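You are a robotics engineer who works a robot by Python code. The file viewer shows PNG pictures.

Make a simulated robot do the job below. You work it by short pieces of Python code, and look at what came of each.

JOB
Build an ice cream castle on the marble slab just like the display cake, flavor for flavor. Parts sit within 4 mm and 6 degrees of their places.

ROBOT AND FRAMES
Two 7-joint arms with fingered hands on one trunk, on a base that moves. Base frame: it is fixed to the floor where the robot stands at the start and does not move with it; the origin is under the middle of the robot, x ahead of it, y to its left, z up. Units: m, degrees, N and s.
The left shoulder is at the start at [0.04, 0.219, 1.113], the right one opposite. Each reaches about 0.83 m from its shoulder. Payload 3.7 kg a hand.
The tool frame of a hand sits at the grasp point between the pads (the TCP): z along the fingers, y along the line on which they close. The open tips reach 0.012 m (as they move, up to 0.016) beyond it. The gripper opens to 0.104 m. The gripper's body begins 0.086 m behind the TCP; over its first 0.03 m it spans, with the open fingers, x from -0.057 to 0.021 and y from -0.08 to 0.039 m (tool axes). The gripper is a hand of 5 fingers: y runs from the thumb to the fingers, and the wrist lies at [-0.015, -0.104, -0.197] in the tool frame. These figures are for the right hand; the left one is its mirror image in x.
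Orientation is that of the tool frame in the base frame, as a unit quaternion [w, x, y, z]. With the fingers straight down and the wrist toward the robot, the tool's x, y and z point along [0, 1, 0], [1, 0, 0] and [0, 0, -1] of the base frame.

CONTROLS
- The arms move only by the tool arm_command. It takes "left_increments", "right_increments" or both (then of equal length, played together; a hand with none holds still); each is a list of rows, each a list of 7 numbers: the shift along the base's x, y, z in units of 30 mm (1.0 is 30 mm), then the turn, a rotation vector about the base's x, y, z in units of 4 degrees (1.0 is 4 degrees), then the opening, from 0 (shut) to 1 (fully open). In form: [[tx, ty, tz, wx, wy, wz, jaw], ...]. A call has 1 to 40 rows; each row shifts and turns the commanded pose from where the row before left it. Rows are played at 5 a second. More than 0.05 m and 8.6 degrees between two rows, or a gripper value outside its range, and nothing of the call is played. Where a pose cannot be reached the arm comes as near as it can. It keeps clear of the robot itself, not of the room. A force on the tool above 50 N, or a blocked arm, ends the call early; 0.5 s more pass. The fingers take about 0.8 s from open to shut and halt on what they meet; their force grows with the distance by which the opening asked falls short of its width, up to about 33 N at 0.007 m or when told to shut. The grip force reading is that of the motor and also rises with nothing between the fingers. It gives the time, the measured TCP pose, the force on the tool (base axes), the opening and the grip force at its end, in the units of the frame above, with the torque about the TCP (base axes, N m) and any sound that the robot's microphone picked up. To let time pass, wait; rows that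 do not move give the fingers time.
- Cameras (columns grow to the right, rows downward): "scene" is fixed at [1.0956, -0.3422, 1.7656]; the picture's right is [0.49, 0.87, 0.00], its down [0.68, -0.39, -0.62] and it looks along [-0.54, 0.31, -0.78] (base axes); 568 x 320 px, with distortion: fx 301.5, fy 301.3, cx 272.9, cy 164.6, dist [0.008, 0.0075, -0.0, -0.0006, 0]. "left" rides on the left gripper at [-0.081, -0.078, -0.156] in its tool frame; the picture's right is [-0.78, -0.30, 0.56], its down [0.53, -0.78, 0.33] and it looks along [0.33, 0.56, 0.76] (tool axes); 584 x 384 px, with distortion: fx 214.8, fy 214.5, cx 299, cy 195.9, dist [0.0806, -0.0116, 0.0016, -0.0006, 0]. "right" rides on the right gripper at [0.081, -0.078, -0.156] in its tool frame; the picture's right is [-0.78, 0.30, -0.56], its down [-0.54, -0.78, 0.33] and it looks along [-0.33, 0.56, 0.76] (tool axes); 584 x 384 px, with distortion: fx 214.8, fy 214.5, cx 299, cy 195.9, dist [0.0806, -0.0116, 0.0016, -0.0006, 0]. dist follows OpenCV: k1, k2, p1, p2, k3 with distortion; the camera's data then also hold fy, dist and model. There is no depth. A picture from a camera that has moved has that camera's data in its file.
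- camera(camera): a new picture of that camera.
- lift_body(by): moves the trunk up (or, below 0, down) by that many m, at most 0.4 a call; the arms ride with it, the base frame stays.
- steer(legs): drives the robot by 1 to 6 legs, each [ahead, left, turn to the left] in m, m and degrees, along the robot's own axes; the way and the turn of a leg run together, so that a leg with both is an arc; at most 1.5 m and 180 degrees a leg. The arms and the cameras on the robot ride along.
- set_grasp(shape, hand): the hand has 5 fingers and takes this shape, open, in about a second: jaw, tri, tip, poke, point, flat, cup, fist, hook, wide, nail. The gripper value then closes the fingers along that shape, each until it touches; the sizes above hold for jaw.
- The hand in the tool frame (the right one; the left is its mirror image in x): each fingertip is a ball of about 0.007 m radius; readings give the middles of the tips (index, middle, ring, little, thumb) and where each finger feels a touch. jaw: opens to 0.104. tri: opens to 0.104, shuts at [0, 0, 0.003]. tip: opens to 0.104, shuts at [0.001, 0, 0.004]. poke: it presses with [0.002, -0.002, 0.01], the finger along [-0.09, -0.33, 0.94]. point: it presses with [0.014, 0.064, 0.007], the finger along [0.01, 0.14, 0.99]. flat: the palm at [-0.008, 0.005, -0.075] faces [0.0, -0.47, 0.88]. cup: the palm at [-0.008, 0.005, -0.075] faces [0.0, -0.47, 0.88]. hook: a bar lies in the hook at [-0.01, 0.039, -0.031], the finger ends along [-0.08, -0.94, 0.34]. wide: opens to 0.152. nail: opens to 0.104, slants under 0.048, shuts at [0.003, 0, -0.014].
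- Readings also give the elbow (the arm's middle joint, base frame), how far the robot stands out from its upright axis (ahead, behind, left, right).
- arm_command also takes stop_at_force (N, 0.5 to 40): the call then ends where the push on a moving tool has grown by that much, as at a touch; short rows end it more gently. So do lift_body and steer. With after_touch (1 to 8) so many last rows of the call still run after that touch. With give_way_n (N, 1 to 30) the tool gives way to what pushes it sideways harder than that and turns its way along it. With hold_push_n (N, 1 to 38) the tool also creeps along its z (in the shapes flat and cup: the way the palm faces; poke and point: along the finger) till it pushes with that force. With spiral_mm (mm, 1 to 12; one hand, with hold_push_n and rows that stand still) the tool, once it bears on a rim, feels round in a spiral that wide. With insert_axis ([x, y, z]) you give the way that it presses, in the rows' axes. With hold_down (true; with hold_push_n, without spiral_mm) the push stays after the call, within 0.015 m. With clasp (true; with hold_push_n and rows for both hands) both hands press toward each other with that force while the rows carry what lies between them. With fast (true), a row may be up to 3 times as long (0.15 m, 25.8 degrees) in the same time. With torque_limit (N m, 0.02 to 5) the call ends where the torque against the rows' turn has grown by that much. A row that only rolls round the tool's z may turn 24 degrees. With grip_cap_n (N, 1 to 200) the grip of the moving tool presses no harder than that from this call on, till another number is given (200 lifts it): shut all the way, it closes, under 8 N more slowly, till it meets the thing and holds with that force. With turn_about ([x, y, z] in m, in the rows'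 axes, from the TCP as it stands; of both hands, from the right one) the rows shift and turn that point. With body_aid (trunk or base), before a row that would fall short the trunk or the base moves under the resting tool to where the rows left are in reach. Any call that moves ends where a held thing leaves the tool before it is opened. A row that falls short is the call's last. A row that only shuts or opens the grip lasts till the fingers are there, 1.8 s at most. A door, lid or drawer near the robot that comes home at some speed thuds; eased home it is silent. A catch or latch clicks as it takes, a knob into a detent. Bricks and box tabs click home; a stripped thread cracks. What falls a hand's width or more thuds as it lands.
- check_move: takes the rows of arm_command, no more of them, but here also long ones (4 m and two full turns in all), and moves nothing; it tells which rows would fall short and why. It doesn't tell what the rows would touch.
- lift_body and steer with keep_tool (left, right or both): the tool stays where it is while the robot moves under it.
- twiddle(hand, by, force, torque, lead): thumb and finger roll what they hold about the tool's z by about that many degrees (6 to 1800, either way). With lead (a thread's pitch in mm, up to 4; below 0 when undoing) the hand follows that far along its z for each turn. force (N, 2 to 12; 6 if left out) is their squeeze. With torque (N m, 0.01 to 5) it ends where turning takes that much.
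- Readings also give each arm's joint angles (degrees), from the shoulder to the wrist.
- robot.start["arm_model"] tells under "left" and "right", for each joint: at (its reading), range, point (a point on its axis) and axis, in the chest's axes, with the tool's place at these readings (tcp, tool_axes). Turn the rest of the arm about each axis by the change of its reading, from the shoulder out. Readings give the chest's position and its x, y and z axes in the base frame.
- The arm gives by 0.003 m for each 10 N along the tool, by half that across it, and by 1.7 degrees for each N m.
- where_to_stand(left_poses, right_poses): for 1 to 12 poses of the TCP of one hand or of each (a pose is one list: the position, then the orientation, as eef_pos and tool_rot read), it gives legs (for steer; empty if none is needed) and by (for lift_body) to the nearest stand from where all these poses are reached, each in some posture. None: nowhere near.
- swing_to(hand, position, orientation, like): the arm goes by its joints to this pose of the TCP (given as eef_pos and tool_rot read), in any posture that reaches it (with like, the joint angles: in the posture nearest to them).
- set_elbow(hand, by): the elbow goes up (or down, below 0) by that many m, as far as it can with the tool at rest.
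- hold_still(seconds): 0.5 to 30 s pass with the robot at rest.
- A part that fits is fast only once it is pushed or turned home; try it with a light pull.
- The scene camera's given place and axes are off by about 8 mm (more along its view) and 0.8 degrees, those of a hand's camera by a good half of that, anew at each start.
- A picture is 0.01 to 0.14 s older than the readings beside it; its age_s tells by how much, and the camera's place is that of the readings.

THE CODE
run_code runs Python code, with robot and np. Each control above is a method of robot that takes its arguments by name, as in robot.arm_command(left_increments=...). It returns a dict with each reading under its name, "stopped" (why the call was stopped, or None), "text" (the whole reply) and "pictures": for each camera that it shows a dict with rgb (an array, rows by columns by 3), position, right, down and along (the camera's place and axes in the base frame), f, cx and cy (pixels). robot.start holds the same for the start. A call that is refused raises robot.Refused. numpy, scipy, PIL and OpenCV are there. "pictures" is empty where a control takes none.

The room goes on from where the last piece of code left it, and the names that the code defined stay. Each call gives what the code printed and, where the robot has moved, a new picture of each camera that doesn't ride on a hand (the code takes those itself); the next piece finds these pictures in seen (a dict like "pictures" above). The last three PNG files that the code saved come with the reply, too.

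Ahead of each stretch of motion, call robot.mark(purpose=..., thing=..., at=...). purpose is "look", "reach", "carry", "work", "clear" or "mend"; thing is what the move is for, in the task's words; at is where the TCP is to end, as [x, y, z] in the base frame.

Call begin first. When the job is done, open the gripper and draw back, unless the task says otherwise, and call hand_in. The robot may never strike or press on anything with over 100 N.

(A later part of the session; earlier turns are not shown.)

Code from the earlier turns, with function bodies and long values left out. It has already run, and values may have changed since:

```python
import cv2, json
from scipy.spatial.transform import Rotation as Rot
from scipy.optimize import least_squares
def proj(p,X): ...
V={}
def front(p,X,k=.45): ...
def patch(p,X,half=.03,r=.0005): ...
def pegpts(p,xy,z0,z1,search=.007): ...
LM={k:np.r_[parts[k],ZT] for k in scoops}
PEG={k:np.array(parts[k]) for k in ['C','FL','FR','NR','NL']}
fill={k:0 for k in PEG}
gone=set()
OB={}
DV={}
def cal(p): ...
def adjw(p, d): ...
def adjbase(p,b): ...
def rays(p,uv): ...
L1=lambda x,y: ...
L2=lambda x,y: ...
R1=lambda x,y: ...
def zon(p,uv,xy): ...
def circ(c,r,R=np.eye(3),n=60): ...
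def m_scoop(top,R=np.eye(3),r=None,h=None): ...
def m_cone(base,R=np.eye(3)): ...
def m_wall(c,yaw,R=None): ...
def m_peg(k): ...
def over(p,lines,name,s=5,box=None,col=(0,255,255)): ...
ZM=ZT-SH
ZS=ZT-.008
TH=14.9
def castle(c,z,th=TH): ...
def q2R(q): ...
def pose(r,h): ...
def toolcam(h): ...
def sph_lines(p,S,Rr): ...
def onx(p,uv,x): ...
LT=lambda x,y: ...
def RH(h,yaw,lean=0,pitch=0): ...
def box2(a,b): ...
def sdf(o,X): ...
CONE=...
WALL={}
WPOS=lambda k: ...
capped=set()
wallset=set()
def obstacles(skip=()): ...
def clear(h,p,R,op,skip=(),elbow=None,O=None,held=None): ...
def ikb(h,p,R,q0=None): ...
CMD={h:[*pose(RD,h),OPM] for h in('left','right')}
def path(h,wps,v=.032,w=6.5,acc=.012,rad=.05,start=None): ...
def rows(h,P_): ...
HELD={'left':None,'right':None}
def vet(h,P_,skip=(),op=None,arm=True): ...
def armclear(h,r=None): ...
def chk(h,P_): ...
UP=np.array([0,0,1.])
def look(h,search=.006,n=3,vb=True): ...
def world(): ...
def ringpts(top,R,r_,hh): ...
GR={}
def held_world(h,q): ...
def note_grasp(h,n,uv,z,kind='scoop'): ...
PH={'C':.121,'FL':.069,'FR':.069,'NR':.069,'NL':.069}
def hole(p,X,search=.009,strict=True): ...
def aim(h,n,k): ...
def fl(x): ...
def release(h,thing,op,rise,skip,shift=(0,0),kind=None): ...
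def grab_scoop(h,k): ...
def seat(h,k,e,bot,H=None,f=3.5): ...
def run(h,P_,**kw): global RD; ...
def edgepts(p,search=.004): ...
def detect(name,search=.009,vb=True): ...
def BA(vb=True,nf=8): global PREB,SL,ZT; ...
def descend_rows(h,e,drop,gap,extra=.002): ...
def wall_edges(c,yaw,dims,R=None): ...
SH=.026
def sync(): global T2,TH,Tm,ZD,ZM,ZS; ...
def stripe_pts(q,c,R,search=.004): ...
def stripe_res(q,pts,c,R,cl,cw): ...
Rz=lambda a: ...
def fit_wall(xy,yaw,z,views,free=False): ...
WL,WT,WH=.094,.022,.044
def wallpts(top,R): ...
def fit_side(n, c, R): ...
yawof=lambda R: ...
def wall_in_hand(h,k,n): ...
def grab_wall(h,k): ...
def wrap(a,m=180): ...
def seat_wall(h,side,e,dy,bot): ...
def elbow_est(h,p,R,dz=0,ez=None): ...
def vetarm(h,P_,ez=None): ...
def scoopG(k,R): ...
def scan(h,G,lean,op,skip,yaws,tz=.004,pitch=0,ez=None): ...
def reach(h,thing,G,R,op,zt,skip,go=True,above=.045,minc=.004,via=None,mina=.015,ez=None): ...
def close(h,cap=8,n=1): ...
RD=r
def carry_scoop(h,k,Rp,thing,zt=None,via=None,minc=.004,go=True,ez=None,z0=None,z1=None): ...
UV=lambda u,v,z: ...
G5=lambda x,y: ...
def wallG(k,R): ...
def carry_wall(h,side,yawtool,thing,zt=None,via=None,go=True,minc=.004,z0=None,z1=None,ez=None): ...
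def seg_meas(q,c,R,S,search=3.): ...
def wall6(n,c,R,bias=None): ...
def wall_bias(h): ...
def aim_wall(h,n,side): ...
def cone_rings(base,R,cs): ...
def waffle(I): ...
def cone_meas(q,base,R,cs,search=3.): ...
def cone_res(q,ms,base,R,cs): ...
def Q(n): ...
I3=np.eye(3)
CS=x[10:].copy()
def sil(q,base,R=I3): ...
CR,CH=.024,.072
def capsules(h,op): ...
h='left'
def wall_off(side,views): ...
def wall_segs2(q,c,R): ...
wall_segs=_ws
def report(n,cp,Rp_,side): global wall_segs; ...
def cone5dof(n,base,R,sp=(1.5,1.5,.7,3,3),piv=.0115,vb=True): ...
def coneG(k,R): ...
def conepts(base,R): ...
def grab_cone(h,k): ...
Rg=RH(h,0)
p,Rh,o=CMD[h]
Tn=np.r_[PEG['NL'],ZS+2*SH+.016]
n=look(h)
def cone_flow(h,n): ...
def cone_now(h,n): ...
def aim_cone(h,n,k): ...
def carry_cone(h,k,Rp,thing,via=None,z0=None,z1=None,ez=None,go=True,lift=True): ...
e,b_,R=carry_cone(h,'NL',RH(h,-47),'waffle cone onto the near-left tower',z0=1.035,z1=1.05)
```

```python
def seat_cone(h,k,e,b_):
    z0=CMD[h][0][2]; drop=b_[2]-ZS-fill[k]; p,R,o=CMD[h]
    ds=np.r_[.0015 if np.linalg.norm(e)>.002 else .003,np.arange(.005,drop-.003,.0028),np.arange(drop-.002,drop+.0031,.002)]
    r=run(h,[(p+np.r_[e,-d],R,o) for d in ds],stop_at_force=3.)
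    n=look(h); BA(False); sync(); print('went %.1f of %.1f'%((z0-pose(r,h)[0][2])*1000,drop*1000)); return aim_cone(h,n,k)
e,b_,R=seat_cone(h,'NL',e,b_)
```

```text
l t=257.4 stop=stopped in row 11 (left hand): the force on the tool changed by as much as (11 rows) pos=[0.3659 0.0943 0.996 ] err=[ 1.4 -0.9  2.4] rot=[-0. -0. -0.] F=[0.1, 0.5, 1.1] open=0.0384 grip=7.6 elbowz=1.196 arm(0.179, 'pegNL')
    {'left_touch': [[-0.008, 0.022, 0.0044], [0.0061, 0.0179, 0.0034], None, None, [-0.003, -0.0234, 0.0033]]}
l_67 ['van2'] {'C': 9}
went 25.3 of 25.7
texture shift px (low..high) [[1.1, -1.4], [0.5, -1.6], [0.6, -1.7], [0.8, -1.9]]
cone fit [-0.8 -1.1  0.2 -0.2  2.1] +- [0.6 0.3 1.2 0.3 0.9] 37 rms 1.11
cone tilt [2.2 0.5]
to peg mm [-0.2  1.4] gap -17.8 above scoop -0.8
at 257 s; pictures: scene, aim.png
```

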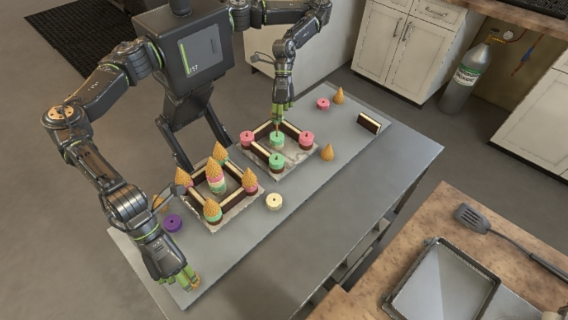

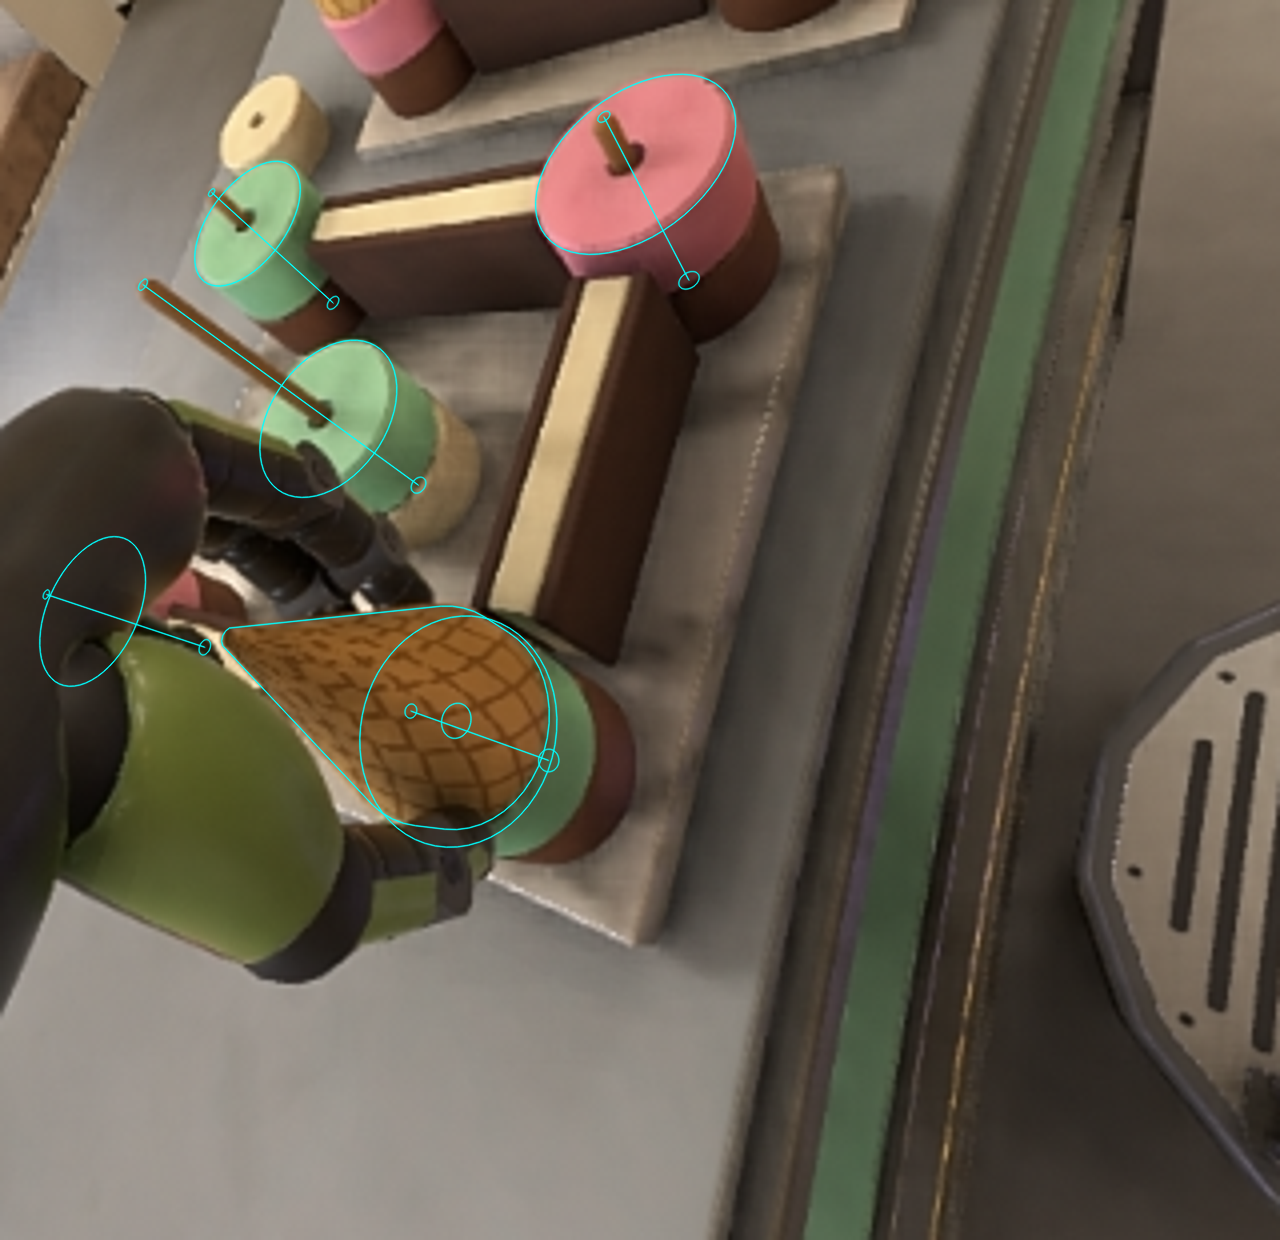

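```python
_det2=detect
def detect(name,search=.009,vb=True):
    _det2(name,search,vb)
    for k in list(OB[name]['p']):
        if k in capped or GR.get('busy')==k: del OB[name]['p'][k]
capped.add('NL')
release(h,'waffle cone',.066,.08,['towNL'])
n=look(h); BA(False); sync()
def cone_off(k,views):
    b0=np.r_[PEG[k],ZS+fill[k]]; x=np.zeros(5)
    ps=lambda y:(b0+y[:3]/1000,Rot.from_rotvec([y[3],y[4],0],degrees=True).as_matrix())
    for sr in(4,3,2):
        ob=[(n_,cone_meas(Q(n_),*ps(x),CS,sr)) for n_ in views]; ob=[o for o in ob if o[1]]
        if not ob: print(k,'not seen'); return
        so=least_squares(lambda y:np.r_[np.concatenate([cone_res(DV[n_],ms,*ps(y),CS) for n_,ms in ob]),y/[4,4,3,6,6]],x,loss='cauchy'); x=so.x
    print(k,'cone off mm/deg',x.round(1),'+-',np.sqrt(np.diag(np.linalg.inv(so.jac.T@so.jac))).round(1),[(o[0],len(o[1][0])) for o in ob])
cone_off('NL',[n])
x,cnt,rms=fit_wall(*WALL['wallC'],ZM+WH,['l_63','l_64','l_65','l_14','l_15']); print(x,cnt,rms,WALL['wallC']); WALL['wallC']=(x[:2],x[2])
over(Q('l_65'),m_wall(np.r_[x[:2],ZM],x[2]),'w.png',6,(290,140,430,300))
Rg=RH(h,x[2]-90-TH,-17); P_=reach(h,'sandwich wall',wallG('wallC',Rg),Rg,.042,1.06,['wallC'],go=False)
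```

```text
release vet (0.0062, 'capNL', 'thumb', 0, 6)
l t=260.6 stop=(7 rows) pos=[0.3644 0.094  1.0745] err=[-1.5 -0.3 -1.5] rot=[ 0.  0. -0.] F=[0.5, -0.1, -0.3] open=0.0680 grip=0.2 elbowz=1.233 arm(0.201, 'capNL')
l_68 ['van2'] {'C': 9}
NL cone off mm/deg [-1.7 -1.6  2.3 -0.4 -1.8] +- [0.5 0.2 1.2 0.5 0.6] [('l_68', 56)]
[ 0.5382  0.405  11.3741  0.9542  0.0922  0.0125] [63 53  9 11] 0.83 (array([0.5387, 0.4055]), np.float64(11.355840923203031))
reach 18 (0.0331, 'capNL', 'tip', 1, 18) arm (0.083, 'cone1', 17) every row is in reach
at 261 s; pictures: scene, w.png
```

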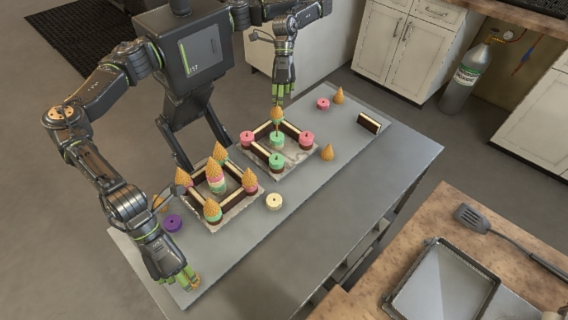

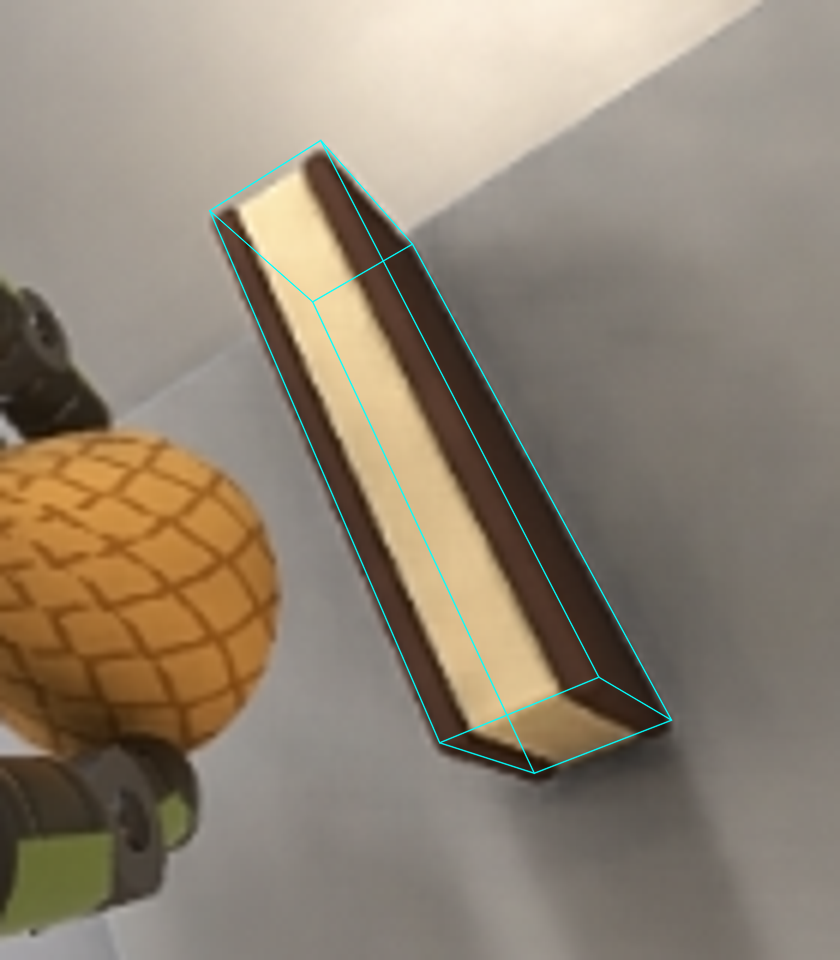

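```python
def wall3(n,c,R):
    q=Q(n); S=wall_segs(q,c,R); x=np.zeros(3); ps=lambda y:(c+R@[y[0]/1000,y[1]/1000,0],R@Rz(y[2]))
    for it in range(4):
        ms=seg_meas(q,*ps(x),S,4. if it<2 else 2.); Xl=np.array([m[1] for m in ms]); U=np.array([m[2] for m in ms]); Mn=np.array([m[3] for m in ms])
        def f(y):
            c2,R2=ps(y); return np.r_[((U-proj(q,c2+Xl@R2.T))*Mn).sum(1)/.4,y/[2,3,3]]
        so=least_squares(f,x,loss='cauchy'); x=so.x
    print('wall3',x.round(1),np.sqrt(np.diag(np.linalg.inv(so.jac.T@so.jac))).round(1)); return ps(x)
wall3('l_19',np.r_[.4151,.2594,ZM+WH],Rz(22.8)); wall3('l_57',np.r_[WALL['wallA'][0],ZM+WH],Rz(WALL['wallA'][1]))
def wall_in_hand(h,k,n):
    c,R,x,cnt=fit_side(n,np.r_[WALL[k][0],ZM+WH],Rz(WALL[k][1])); print('pushed',x,cnt); c,R=wall3(n,c,R)
    note_grasp(h,n,proj(DV[n],c)[0],lambda:ZM+WH,'wall'); GR[h]['yaw']=yawof(R)
    HELD[h]=wallpts(GR[h]['tool'],GR[h]['Rt']@R)
    over(DV[n],m_wall(c-UP*WH,0,R),'grab.png',5,(200,140,440,340) if h=='left' else (160,140,400,340))
reach(h,'sandwich wall',wallG('wallC',Rg),Rg,.042,1.06,['wallC']); print(RD['left_joint angles'])
n=grab_wall(h,'wallC')
carry_wall(h,'F',0,'sandwich wall between the far towers',via=[(UV(.60,.06,1.085),.6)],z0=1.04,z1=1.075,go=False)
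```

```text
wall3 [ 0.7 -0.5 -0.2] [0.1 0.1 0.2]
wall3 [ 0.3  2.2 -2.4] [0.1 0.1 0.2]
reach 18 (0.0331, 'capNL', 'tip', 1, 18) arm (0.083, 'cone1', 17) every row is in reach
l t=265.1 stop=(18 rows) pos=[0.5363 0.4036 0.945 ] err=[-1.  -0.2 -0.5] rot=[ 0.1 -0.2  0. ] F=[0.2, 0.5, -0.1] open=0.0433 grip=0.1 elbowz=1.164 arm(0.12, 'cone1')
[77.4, 42.8, -75.3, 36.4, 119.9, -79.8, -111.1]
l_69 [] {}
before [0.0017 0.0166] 23 in tool [ 0.0004 -0.0027  0.005 ]
l t=266.8 stop=(1 rows) pos=[0.5364 0.4034 0.9447] err=[-0.2 -0.3 -0.5] rot=[ 0.  -0.1  0. ] F=[-0.3, -0.1, 0.1] open=0.0202 grip=8.3 elbowz=1.164 arm(0.119, 'cone1')
    {'left_touch': [[-0.0092, 0.011, 0.0046], [0.0074, 0.0109, 0.0034], None, None, [-0.0002, -0.0117, 0.0027]]}
   tips [[-0.0089, 0.0167, 0.0045], [0.0082, 0.0156, 0.0039], [-0.0006, -0.0181, 0.0025]]
l_70 [] {}
pushed [ 0.0012 -0.2746] 23
wall3 [-0.6 -0.1  0. ] [0.1 0.1 0.2]
held ref in tool [ 0.0042 -0.0023 -0.0088]
carry 22 turn 93 (0.0083, 'towFR', 'held', 21, 22) tall things (0.0251, 'pegFL', 'held') arm (0.06, 'capNL', 21) every row is in reach
at 267 s; pictures: scene, grab.png
```

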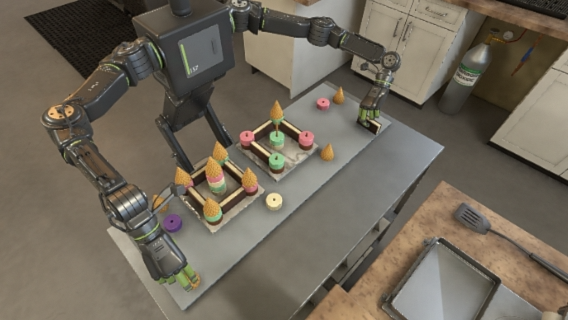

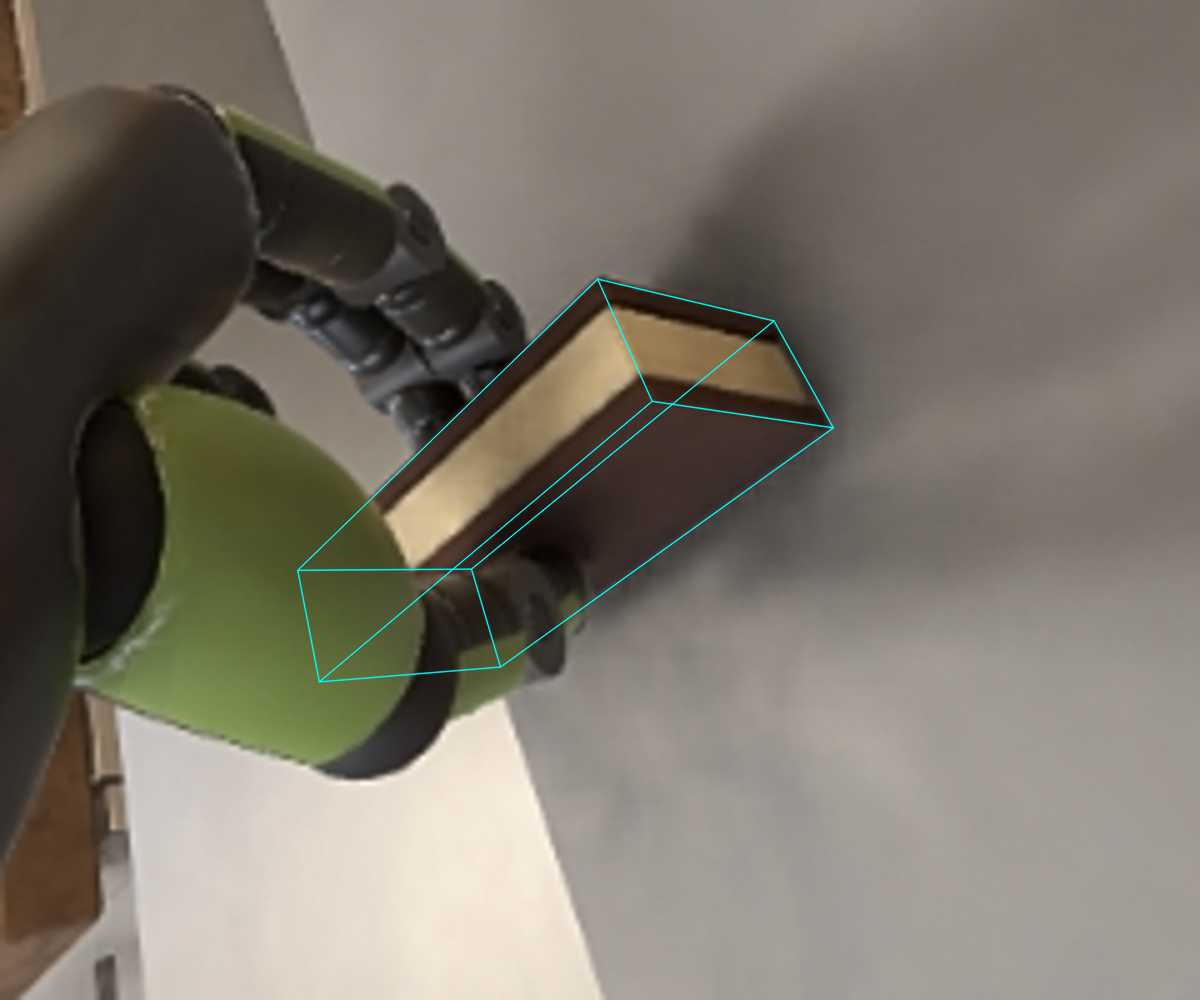

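```python
e,dy,bot=carry_wall(h,'F',0,'sandwich wall between the far towers',via=[(UV(.60,.06,1.085),.6)],z0=1.04,z1=1.075)
P_=descend_rows(h,e,bot[2]-ZS,.008,0); sv=HELD[h]; HELD[h]=None; print(vet(h,P_,['slab','mat'],op=.032),vetarm(h,P_),chk(h,P_).split('\n')[0]); HELD[h]=sv
```

```text
carry 22 turn 93 (0.0083, 'towFR', 'held', 21, 22) tall things (0.0251, 'pegFL', 'held') arm (0.06, 'capNL', 21) every row is in reach
l t=272.2 stop=(22 rows) pos=[0.5299 0.0571 1.0224] err=[ 0.3  1.1 -0.4] rot=[-0.1  0.1  0. ] F=[-0.6, 0.1, 0.1] open=0.0202 grip=8.1 elbowz=1.247 arm(0.127, 'capNL')
    {'left_touch': [[-0.0084, 0.0105, 0.0035], [0.0085, 0.0117, 0.0019], None, None, [-0.0006, -0.0115, 0.0024]]}
[0.307, 0.2533, 1.2474]
l_71 ['van2'] {'C': 3}
wall fit shift/turn [ 0.5 -0.6 -0.8  0.7 -0.8  0.3] +- [0.3 0.4 0.7 0.3 0.4 0.3] [19 20 11 11  6 12 15  4] rms 0.71
tilt [ 1.  -0.7] to place (mm, along/across) [-0.9  2.2] yaw -0.2 height 61.3
(0.0076, 'towC', 'thumb', 16, 17) (0.027, 'capNL', 15) every row is in reach
at 272 s; pictures: scene, aim.png
```

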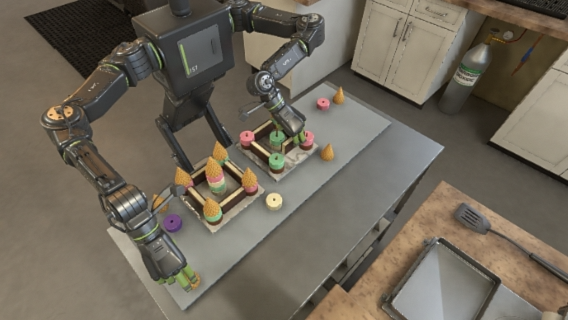

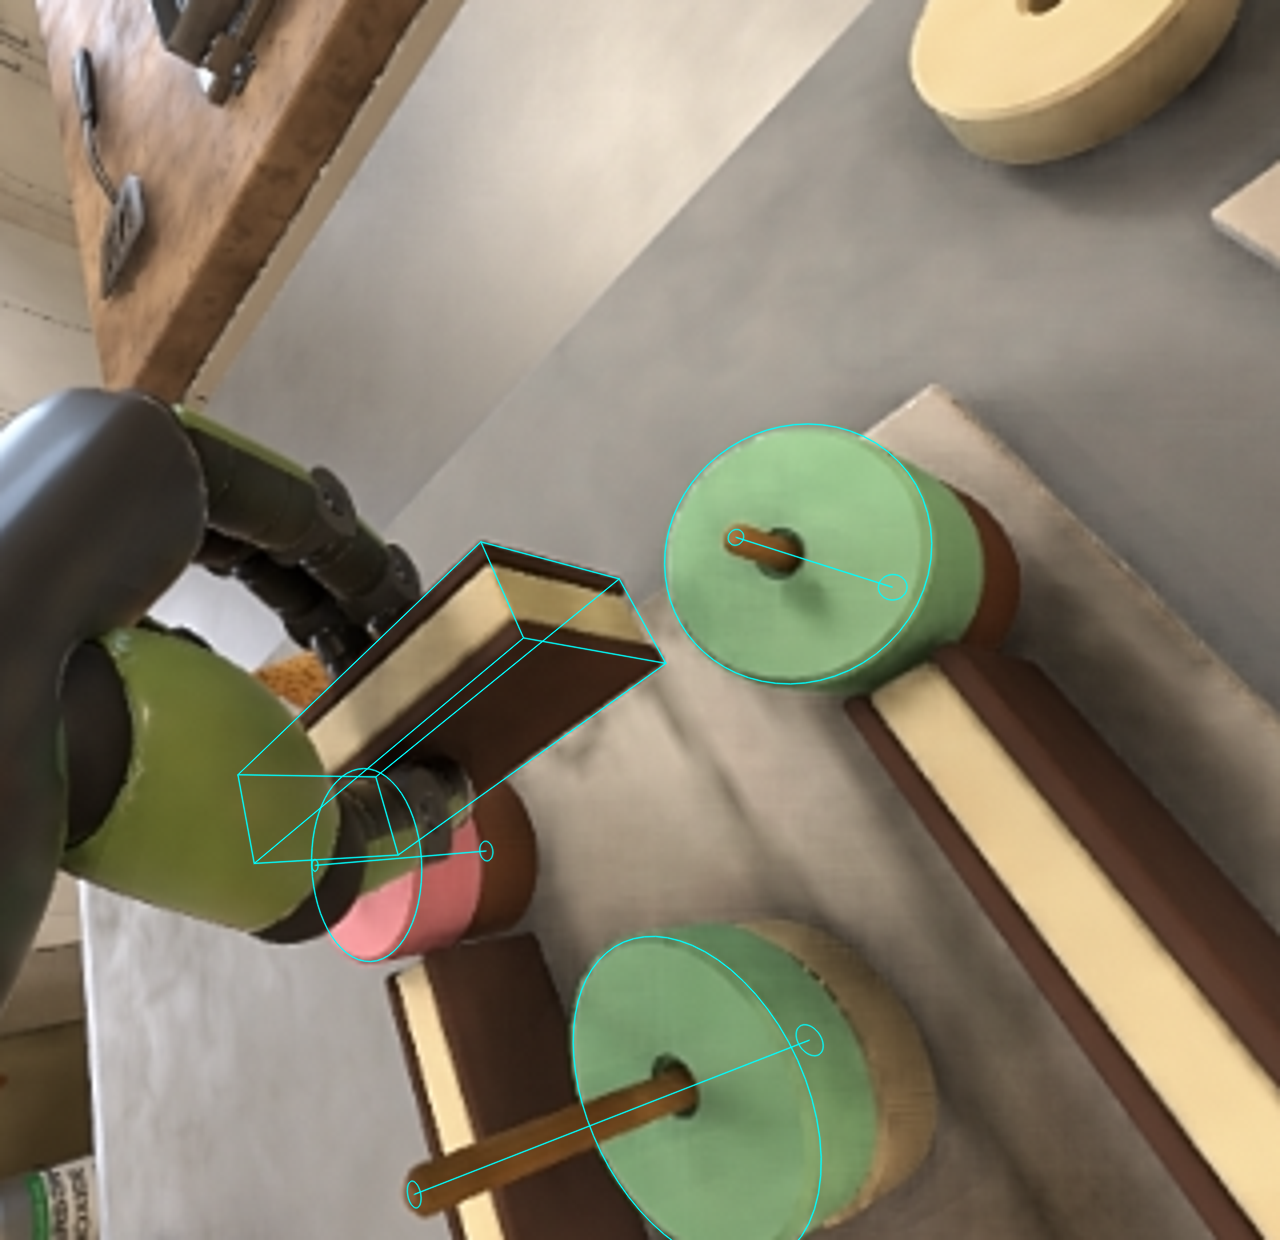

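```python
wall_off('R',['l_58','l_59','l_60','l_71','l_66'])
e,dy,bot=seat_wall(h,'F',e,dy,bot)
```

```text
R off along/across mm [-0.1 -1.9] yaw 0.4 [84 84 15  5] 0.61
l t=276.5 stop=stopped in row 18 (left hand): the force on the tool changed by as much as (18 rows) pos=[0.5282 0.0546 0.9621] err=[ 0.3 -0.7  3.9] rot=[-0.   0.   0.2] F=[0.5, -0.2, 0.3] open=0.0200 grip=8.1 elbowz=1.214 arm(0.073, 'pegC')
    {'left_touch': [[-0.0092, 0.0111, 0.0043], [0.0082, 0.0109, 0.0034], None, None, [0.0001, -0.0115, 0.0033]]}
l_72 ['van2'] {'C': 2}
went 60.4 of 61.3
wall fit shift/turn [ 8.  -0.2 -0.7 -0.2 -0.7  1.4] +- [0.4 0.4 0.7 0.3 0.7 0.5] [16 18  1  9  3  1 15  1] rms 1.34
tilt [ 0.1 -0.7] to place (mm, along/across) [-7.9  0.2] yaw -1.4 height 0.7
at 276 s; pictures: scene, aim.png
```

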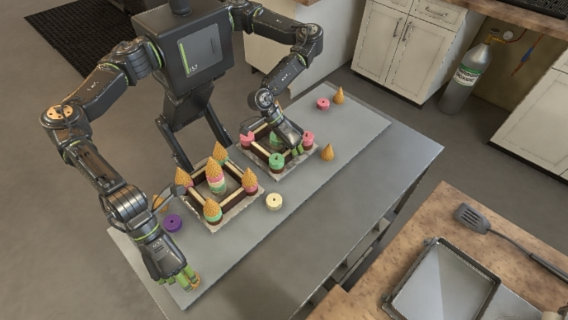

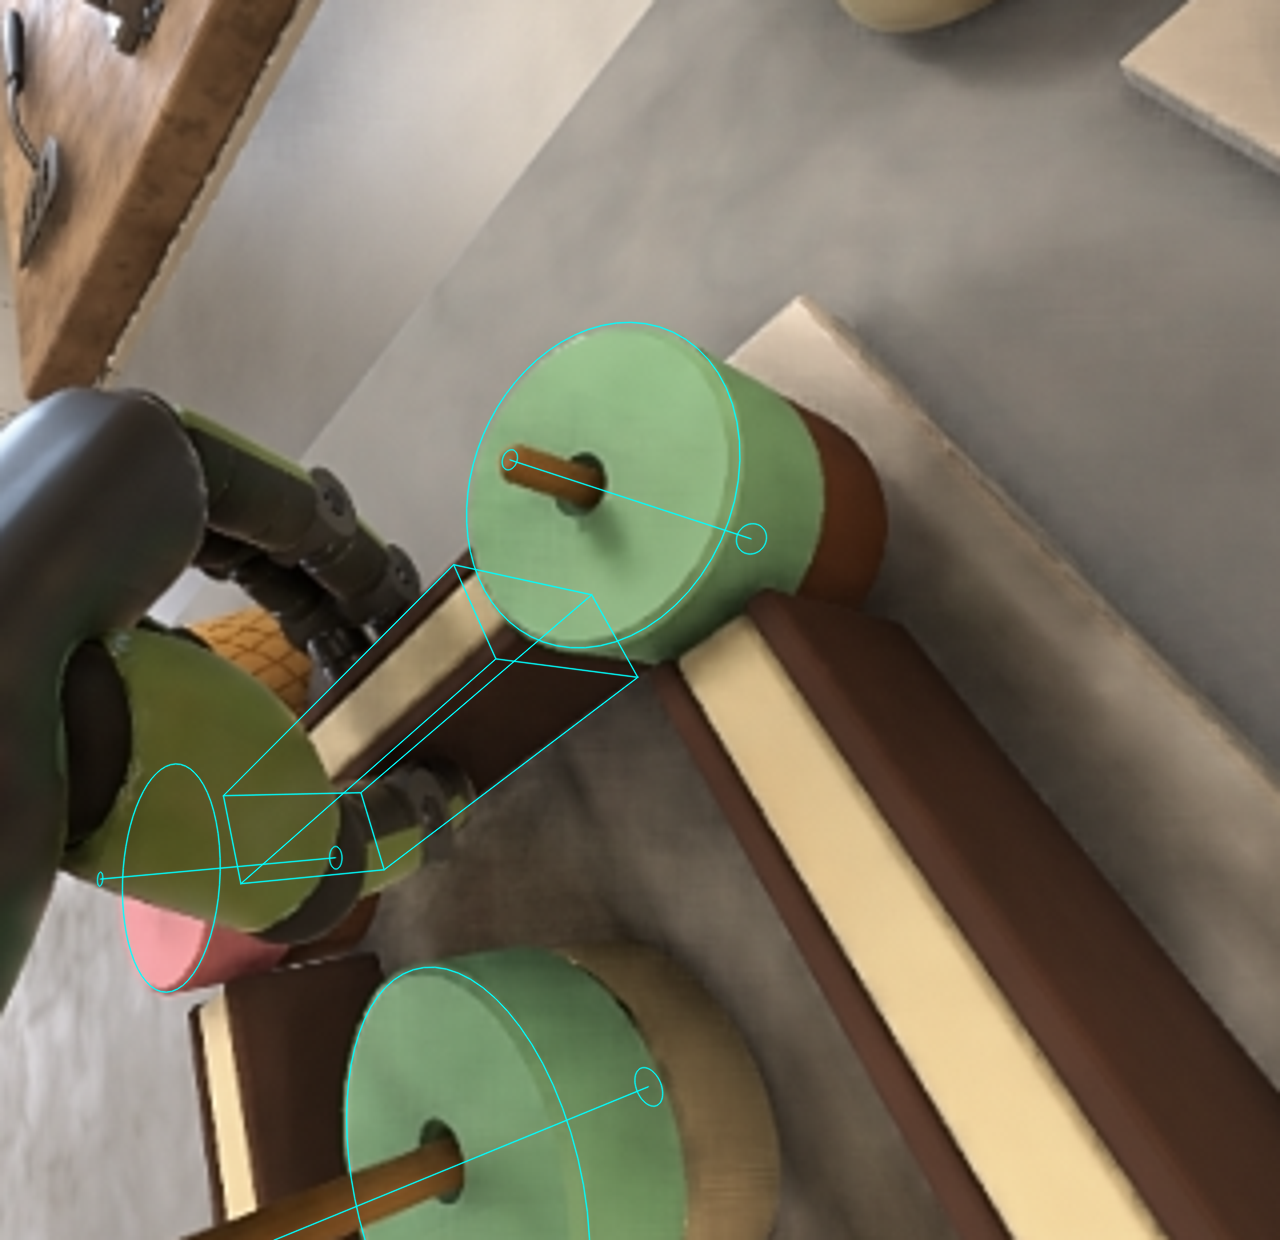

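```python
wallset.add('F')
release(h,'sandwich wall',.033,.07,['wF'])
n=look(h); BA(False); sync(); xy,yw=WPOS('F'); c,R,x,cnt=fit_side(n,np.r_[xy,ZS+WH],Rz(yw)); print('far wall off',x,cnt)
for ez in(1.12,1.2):
    scan('left',LM['van2']-[0,0,.011],0,.072,['van2'],range(-75,1,10),ez=ez)
    scan('right',LM['van2']-[0,0,.011],0,.072,['van2'],range(-15,91,15),ez=ez)
scan('left',np.r_[PEG['C'],ZS+2*SH+.015],0,.07,['pegC'],range(-90,1,15))
Rg=RH(h,-45); P_=reach(h,'vanilla scoop',scoopG('van2',Rg),Rg,.072,1.04,['van2'],go=False,ez=1.17,via=[(UV(.575,-.15,1.055),RH(h,-20,-9),.055)])
```

```text
release vet (0.0093, 'towC', 'thumb', 0, 5)
l t=278.7 stop=(6 rows) pos=[0.5285 0.0566 1.0298] err=[ 0.3  2.  -2.3] rot=[ 0.  0. -0.] F=[0.6, -0.3, 1.1] open=0.0345 grip=0.1 elbowz=1.247 arm(0.132, 'capNL')
l_73 ['van2'] {'C': 4}
far wall off [-0.0007  0.8647] 34
left ['van2'] -75: 51 dcFL/fing a44 m2 | -65: 48 dcFL/thumb a3 m12 | -55: 40 dcFL/cam a2 m15 | -45: 31 dcFL/cam a2 m16 | -35: 25 dcFL/cam a2 m16 | -25: 26 dcFL/cam a2 m15 | -15: 21 dFL/thumb a2 m12 | -5: 16 dFL/thumb a4 m9
right ['van2'] -15: 3 dcFL/wrist a-16 m38 | 0: -2 dcFL/wrist a-22 m48 | 15: 2 dcFL/wrist a-24 m53 | 30: 13 dcFL/wrist a-15 m56 | 45: 21 dFL/thumb a-2 m56 | 60: 25 dcFL/cam a7 m56 | 75: 30 dcFL/cam a7 m50 | 90: 46 dcFL/thumb a-13 m34
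left ['van2'] -75: 51 dcFL/fing a50 m2 | -65: 48 dcFL/thumb a59 m12 | -55: 40 dcFL/cam a58 m15 | -45: 31 dcFL/cam a55 m16 | -35: 25 dcFL/cam a54 m16 | -25: 26 dcFL/cam a55 m15 | -15: 21 dFL/thumb a57 m12 | -5: 16 dFL/thumb a52 m9
right ['van2'] -15: 3 dcFL/wrist a9 m38 | 0: -2 dcFL/wrist a3 m48 | 15: 2 dcFL/wrist a1 m53 | 30: 13 dcFL/wrist a7 m56 | 45: 21 dFL/thumb a18 m56 | 60: 25 dcFL/cam a29 m56 | 75: 30 dcFL/cam a34 m50 | 90: 46 dcFL/thumb a29 m34
left ['pegC'] -90: 12 towC/tip a113 m43 | -75: 12 towC/tip a108 m36 | -60: 12 towC/tip a101 m30 | -45: 12 towC/tip a95 m26 | -30: 12 towC/tip a91 m23 | -15: 12 towC/tip a85 m22 | 0: 12 towC/tip a77 m24
reach 14 (0.0303, 'slab', 'thumb', 12, 14) arm (0.043, 'pegC', 13) every row is in reach
at 279 s; pictures: scene
```

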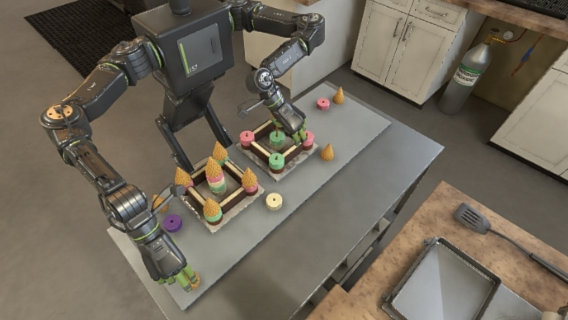

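```python
reach(h,'vanilla scoop',scoopG('van2',Rg),Rg,.072,1.04,['van2'],ez=1.17,via=[(UV(.575,-.15,1.055),RH(h,-20,-9),.055)])
n=grab_scoop(h,'van2')
e,bot=carry_scoop(h,'C',RH(h,-55),'vanilla scoop onto the centre tower',z0=1.06,z1=1.10,ez=1.17)
```

```text
reach 14 (0.0303, 'slab', 'thumb', 12, 14) arm (0.043, 'pegC', 13) every row is in reach
l t=281.9 stop=(14 rows) pos=[ 0.6578 -0.0875  0.929 ] err=[ 1.4  1.3 -0.3] rot=[ 0.1 -0.1 -0. ] F=[-0.1, -0.6, 0.1] open=0.0717 grip=0.1 elbowz=1.154 arm(0.041, 'pegC')
l_74 ['van2'] {}
mid in tool [-0.0014 -0.0017  0.0043]
l t=283.4 stop=(1 rows) pos=[ 0.6579 -0.0874  0.9295] err=[0.5 0.5 0.4] rot=[ 0. -0. -0.] F=[0.3, -0.1, 0.1] open=0.0460 grip=8.2 elbowz=1.157 arm(0.042, 'pegC')
    {'left_touch': [[-0.0064, 0.0252, 0.0046], [0.0082, 0.0231, 0.0039], None, None, [0.0009, -0.026, 0.0032]]}
   tips [[-0.0072, 0.0307, 0.0041], [0.0092, 0.0297, 0.0044], [0.0004, -0.0314, 0.0026]]
l_75 [] {}
held ref in tool [-0.0015 -0.002  -0.007 ]
carry 17 (0.0122, 'pegC', 'held', 16, 17) display (0.0348, 'dcFL', 'cam') arm (0.046, 'pegC', 0) every row is in reach
l t=287.3 stop=(17 rows) pos=[0.4554 0.0376 1.0762] err=[-1.6 -0.1  1.2] rot=[-0.   0.1  0.1] F=[0.1, 0.4, -1.0] open=0.0440 grip=7.7 elbowz=1.219 arm(0.176, 'capNL')
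    {'left_touch': [[-0.007, 0.0243, 0.0042], [0.0083, 0.0231, 0.0036], None, None, [0.0011, -0.0274, 0.0033]]}
elbow [0.2263, 0.363, 1.2186]
l_76 ['pur1'] {'C': 4}
hole moved in grip [0.8 0.6 0. ] tilt [0.3 0. ] to peg (mm) [-0.5  0.8] gap 6.9
at 287 s; pictures: scene, aim.png
```

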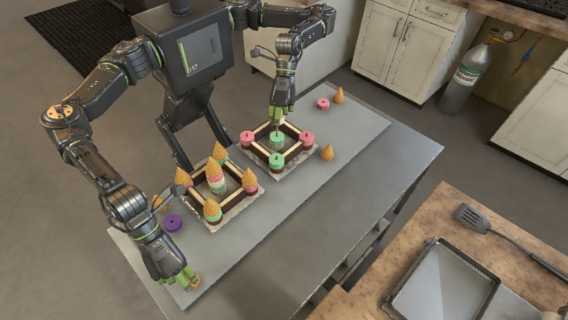

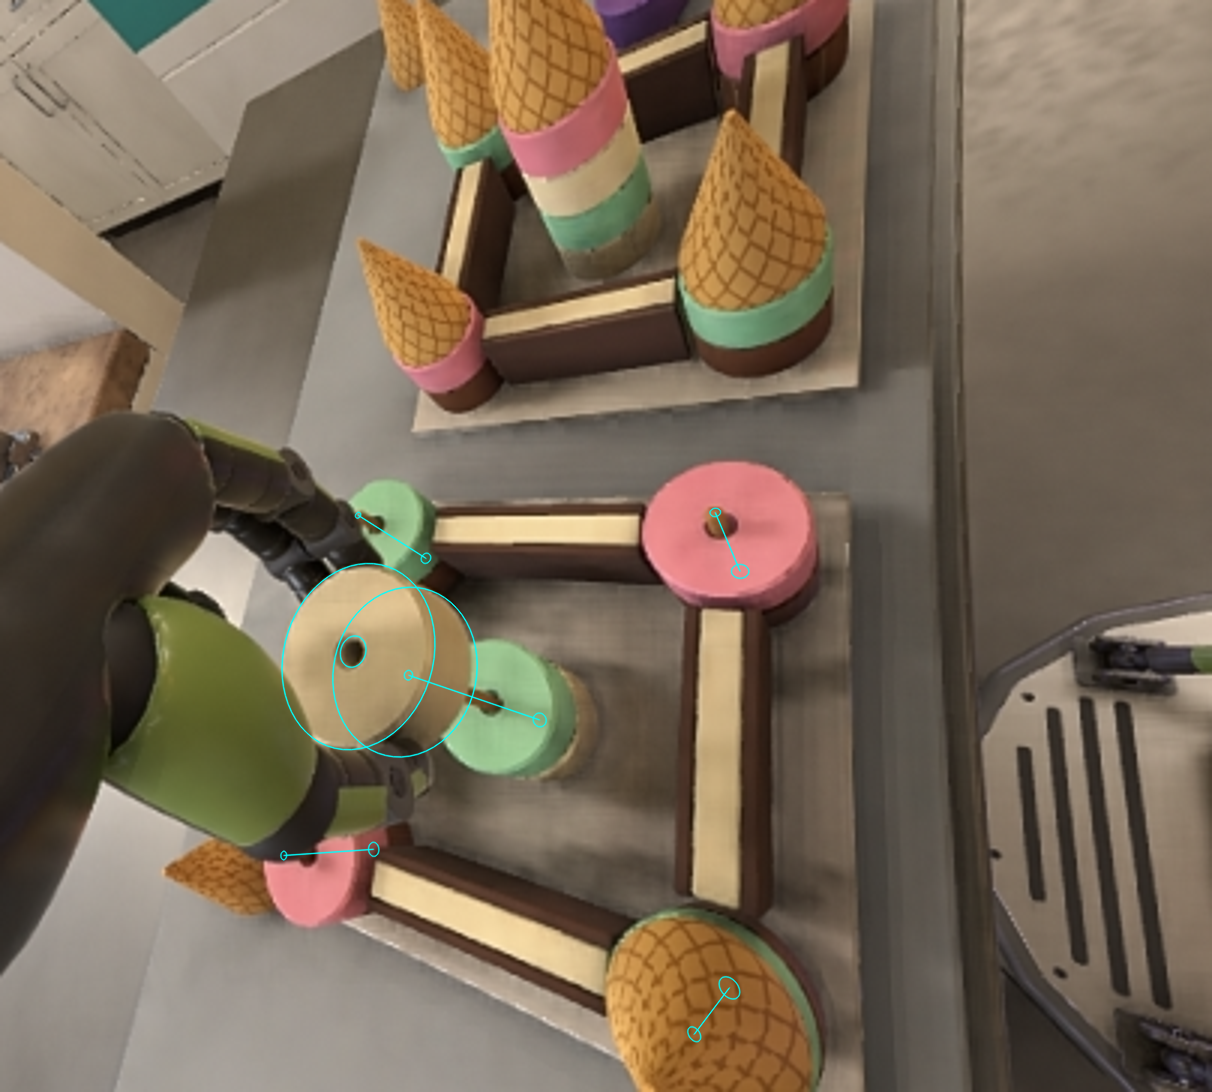

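```python
seat(h,'C',e,bot)
scan('left',LM['straw1']-[0,0,.011],0,.072,['straw1'],range(-75,1,15))
release(h,'vanilla scoop',.07,.08,['towC'])
Rg=RH(h,-30); reach(h,'strawberry scoop',scoopG('straw1',Rg),Rg,.072,1.07,['straw1'],minc=.008)
n=grab_scoop(h,'straw1')
e,bot=carry_scoop(h,'C',RH(h,-55),'strawberry scoop onto the centre tower',z0=1.07,z1=1.10,ez=1.17)
```

```text
l t=292.1 stop=stopped in row 21 (left hand): the force on the tool changed by as much as (21 rows) pos=[0.4553 0.0384 1.0006] err=[-0.1 -0.   3.7] rot=[-0.1 -0.4  0. ] F=[1.3, -0.9, 1.0] open=0.0446 grip=8.1 elbowz=1.179 arm(0.106, 'capNL')
    {'left_touch': [[-0.0077, 0.0238, 0.0037], [0.0076, 0.0231, 0.004], None, None, [-0.0005, -0.0252, 0.0027]]}
l_77 [] {}
went 75.2 of 75.9 mm; left by picture -0.6
left ['straw1'] -75: 14 cone1/thumb a108 m45 | -60: 25 cone1/thumb a115 m38 | -45: 33 cone1/curl a124 m32 | -30: 27 cone1/curl a135 m26 | -15: 22 cone1/curl a147 m20 | 0: 12 cone1/curl a158 m16
release vet (0.014, 'pegC', 'curl', 0, 6)
l t=294.6 stop=(7 rows) pos=[0.4549 0.0391 1.0794] err=[-0.4  0.7 -1.2] rot=[-0.  0.  0.] F=[1.0, 0.0, 0.5] open=0.0713 grip=0.0 elbowz=1.213 arm(0.178, 'capNL')
reach 18 (0.018, 'pegC', 'tip', 2, 18) arm (0.135, 'cone1', 17) every row is in reach
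l t=299.4 stop=(18 rows) pos=[0.3493 0.3217 0.9285] err=[ 0.1 -1.3 -0.8] rot=[-0.3  0.2 -0.1] F=[-0.7, 0.4, -0.5] open=0.0722 grip=0.1 elbowz=1.206 arm(0.134, 'cone1')
l_78 [] {}
mid in tool [-0.0002 -0.0011  0.0039]
l t=300.9 stop=(1 rows) pos=[0.3485 0.3225 0.9298] err=[-0.8  0.4  1.1] rot=[-0.1  0.1 -0. ] F=[0.0, 0.7, 0.0] open=0.0461 grip=8.3 elbowz=1.206 arm(0.136, 'cone1')
    {'left_touch': [[-0.0069, 0.0232, 0.0042], [0.0066, 0.0238, 0.0029], None, None, [0.0002, -0.0266, 0.0028]]}
   tips [[-0.0086, 0.0286, 0.0042], [0.0093, 0.0288, 0.004], [-0.0006, -0.0327, 0.0035]]
l_79 [] {}
held ref in tool [ 0.0009 -0.0007 -0.0071]
carry 19 (0.0121, 'pegC', 'held', 18, 19) display (0.1625, 'dcFL', 'fing') arm (0.14, 'cone1', 0) every row is in reach
l t=305.7 stop=(19 rows) pos=[0.4538 0.0362 1.0746] err=[-0.7 -0.5 -0.3] rot=[-0.2 -0.2  0.2] F=[0.2, -0.3, 0.5] open=0.0438 grip=8.1 elbowz=1.198 arm(0.17, 'capNL')
    {'left_touch': [[-0.0084, 0.0239, 0.0048], [0.0068, 0.0238, 0.0044], None, None, [0.001, -0.0259, 0.0029]]}
elbow [0.2293, 0.3579, 1.1976]
l_80 ['pur1'] {}
hole moved in grip [ 0.8 -0.9  0. ] tilt [-0.4 -0.1] to peg (mm) [-1.4  1.1] gap 6.8
at 306 s; pictures: scene, seat.png, aim.png
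```

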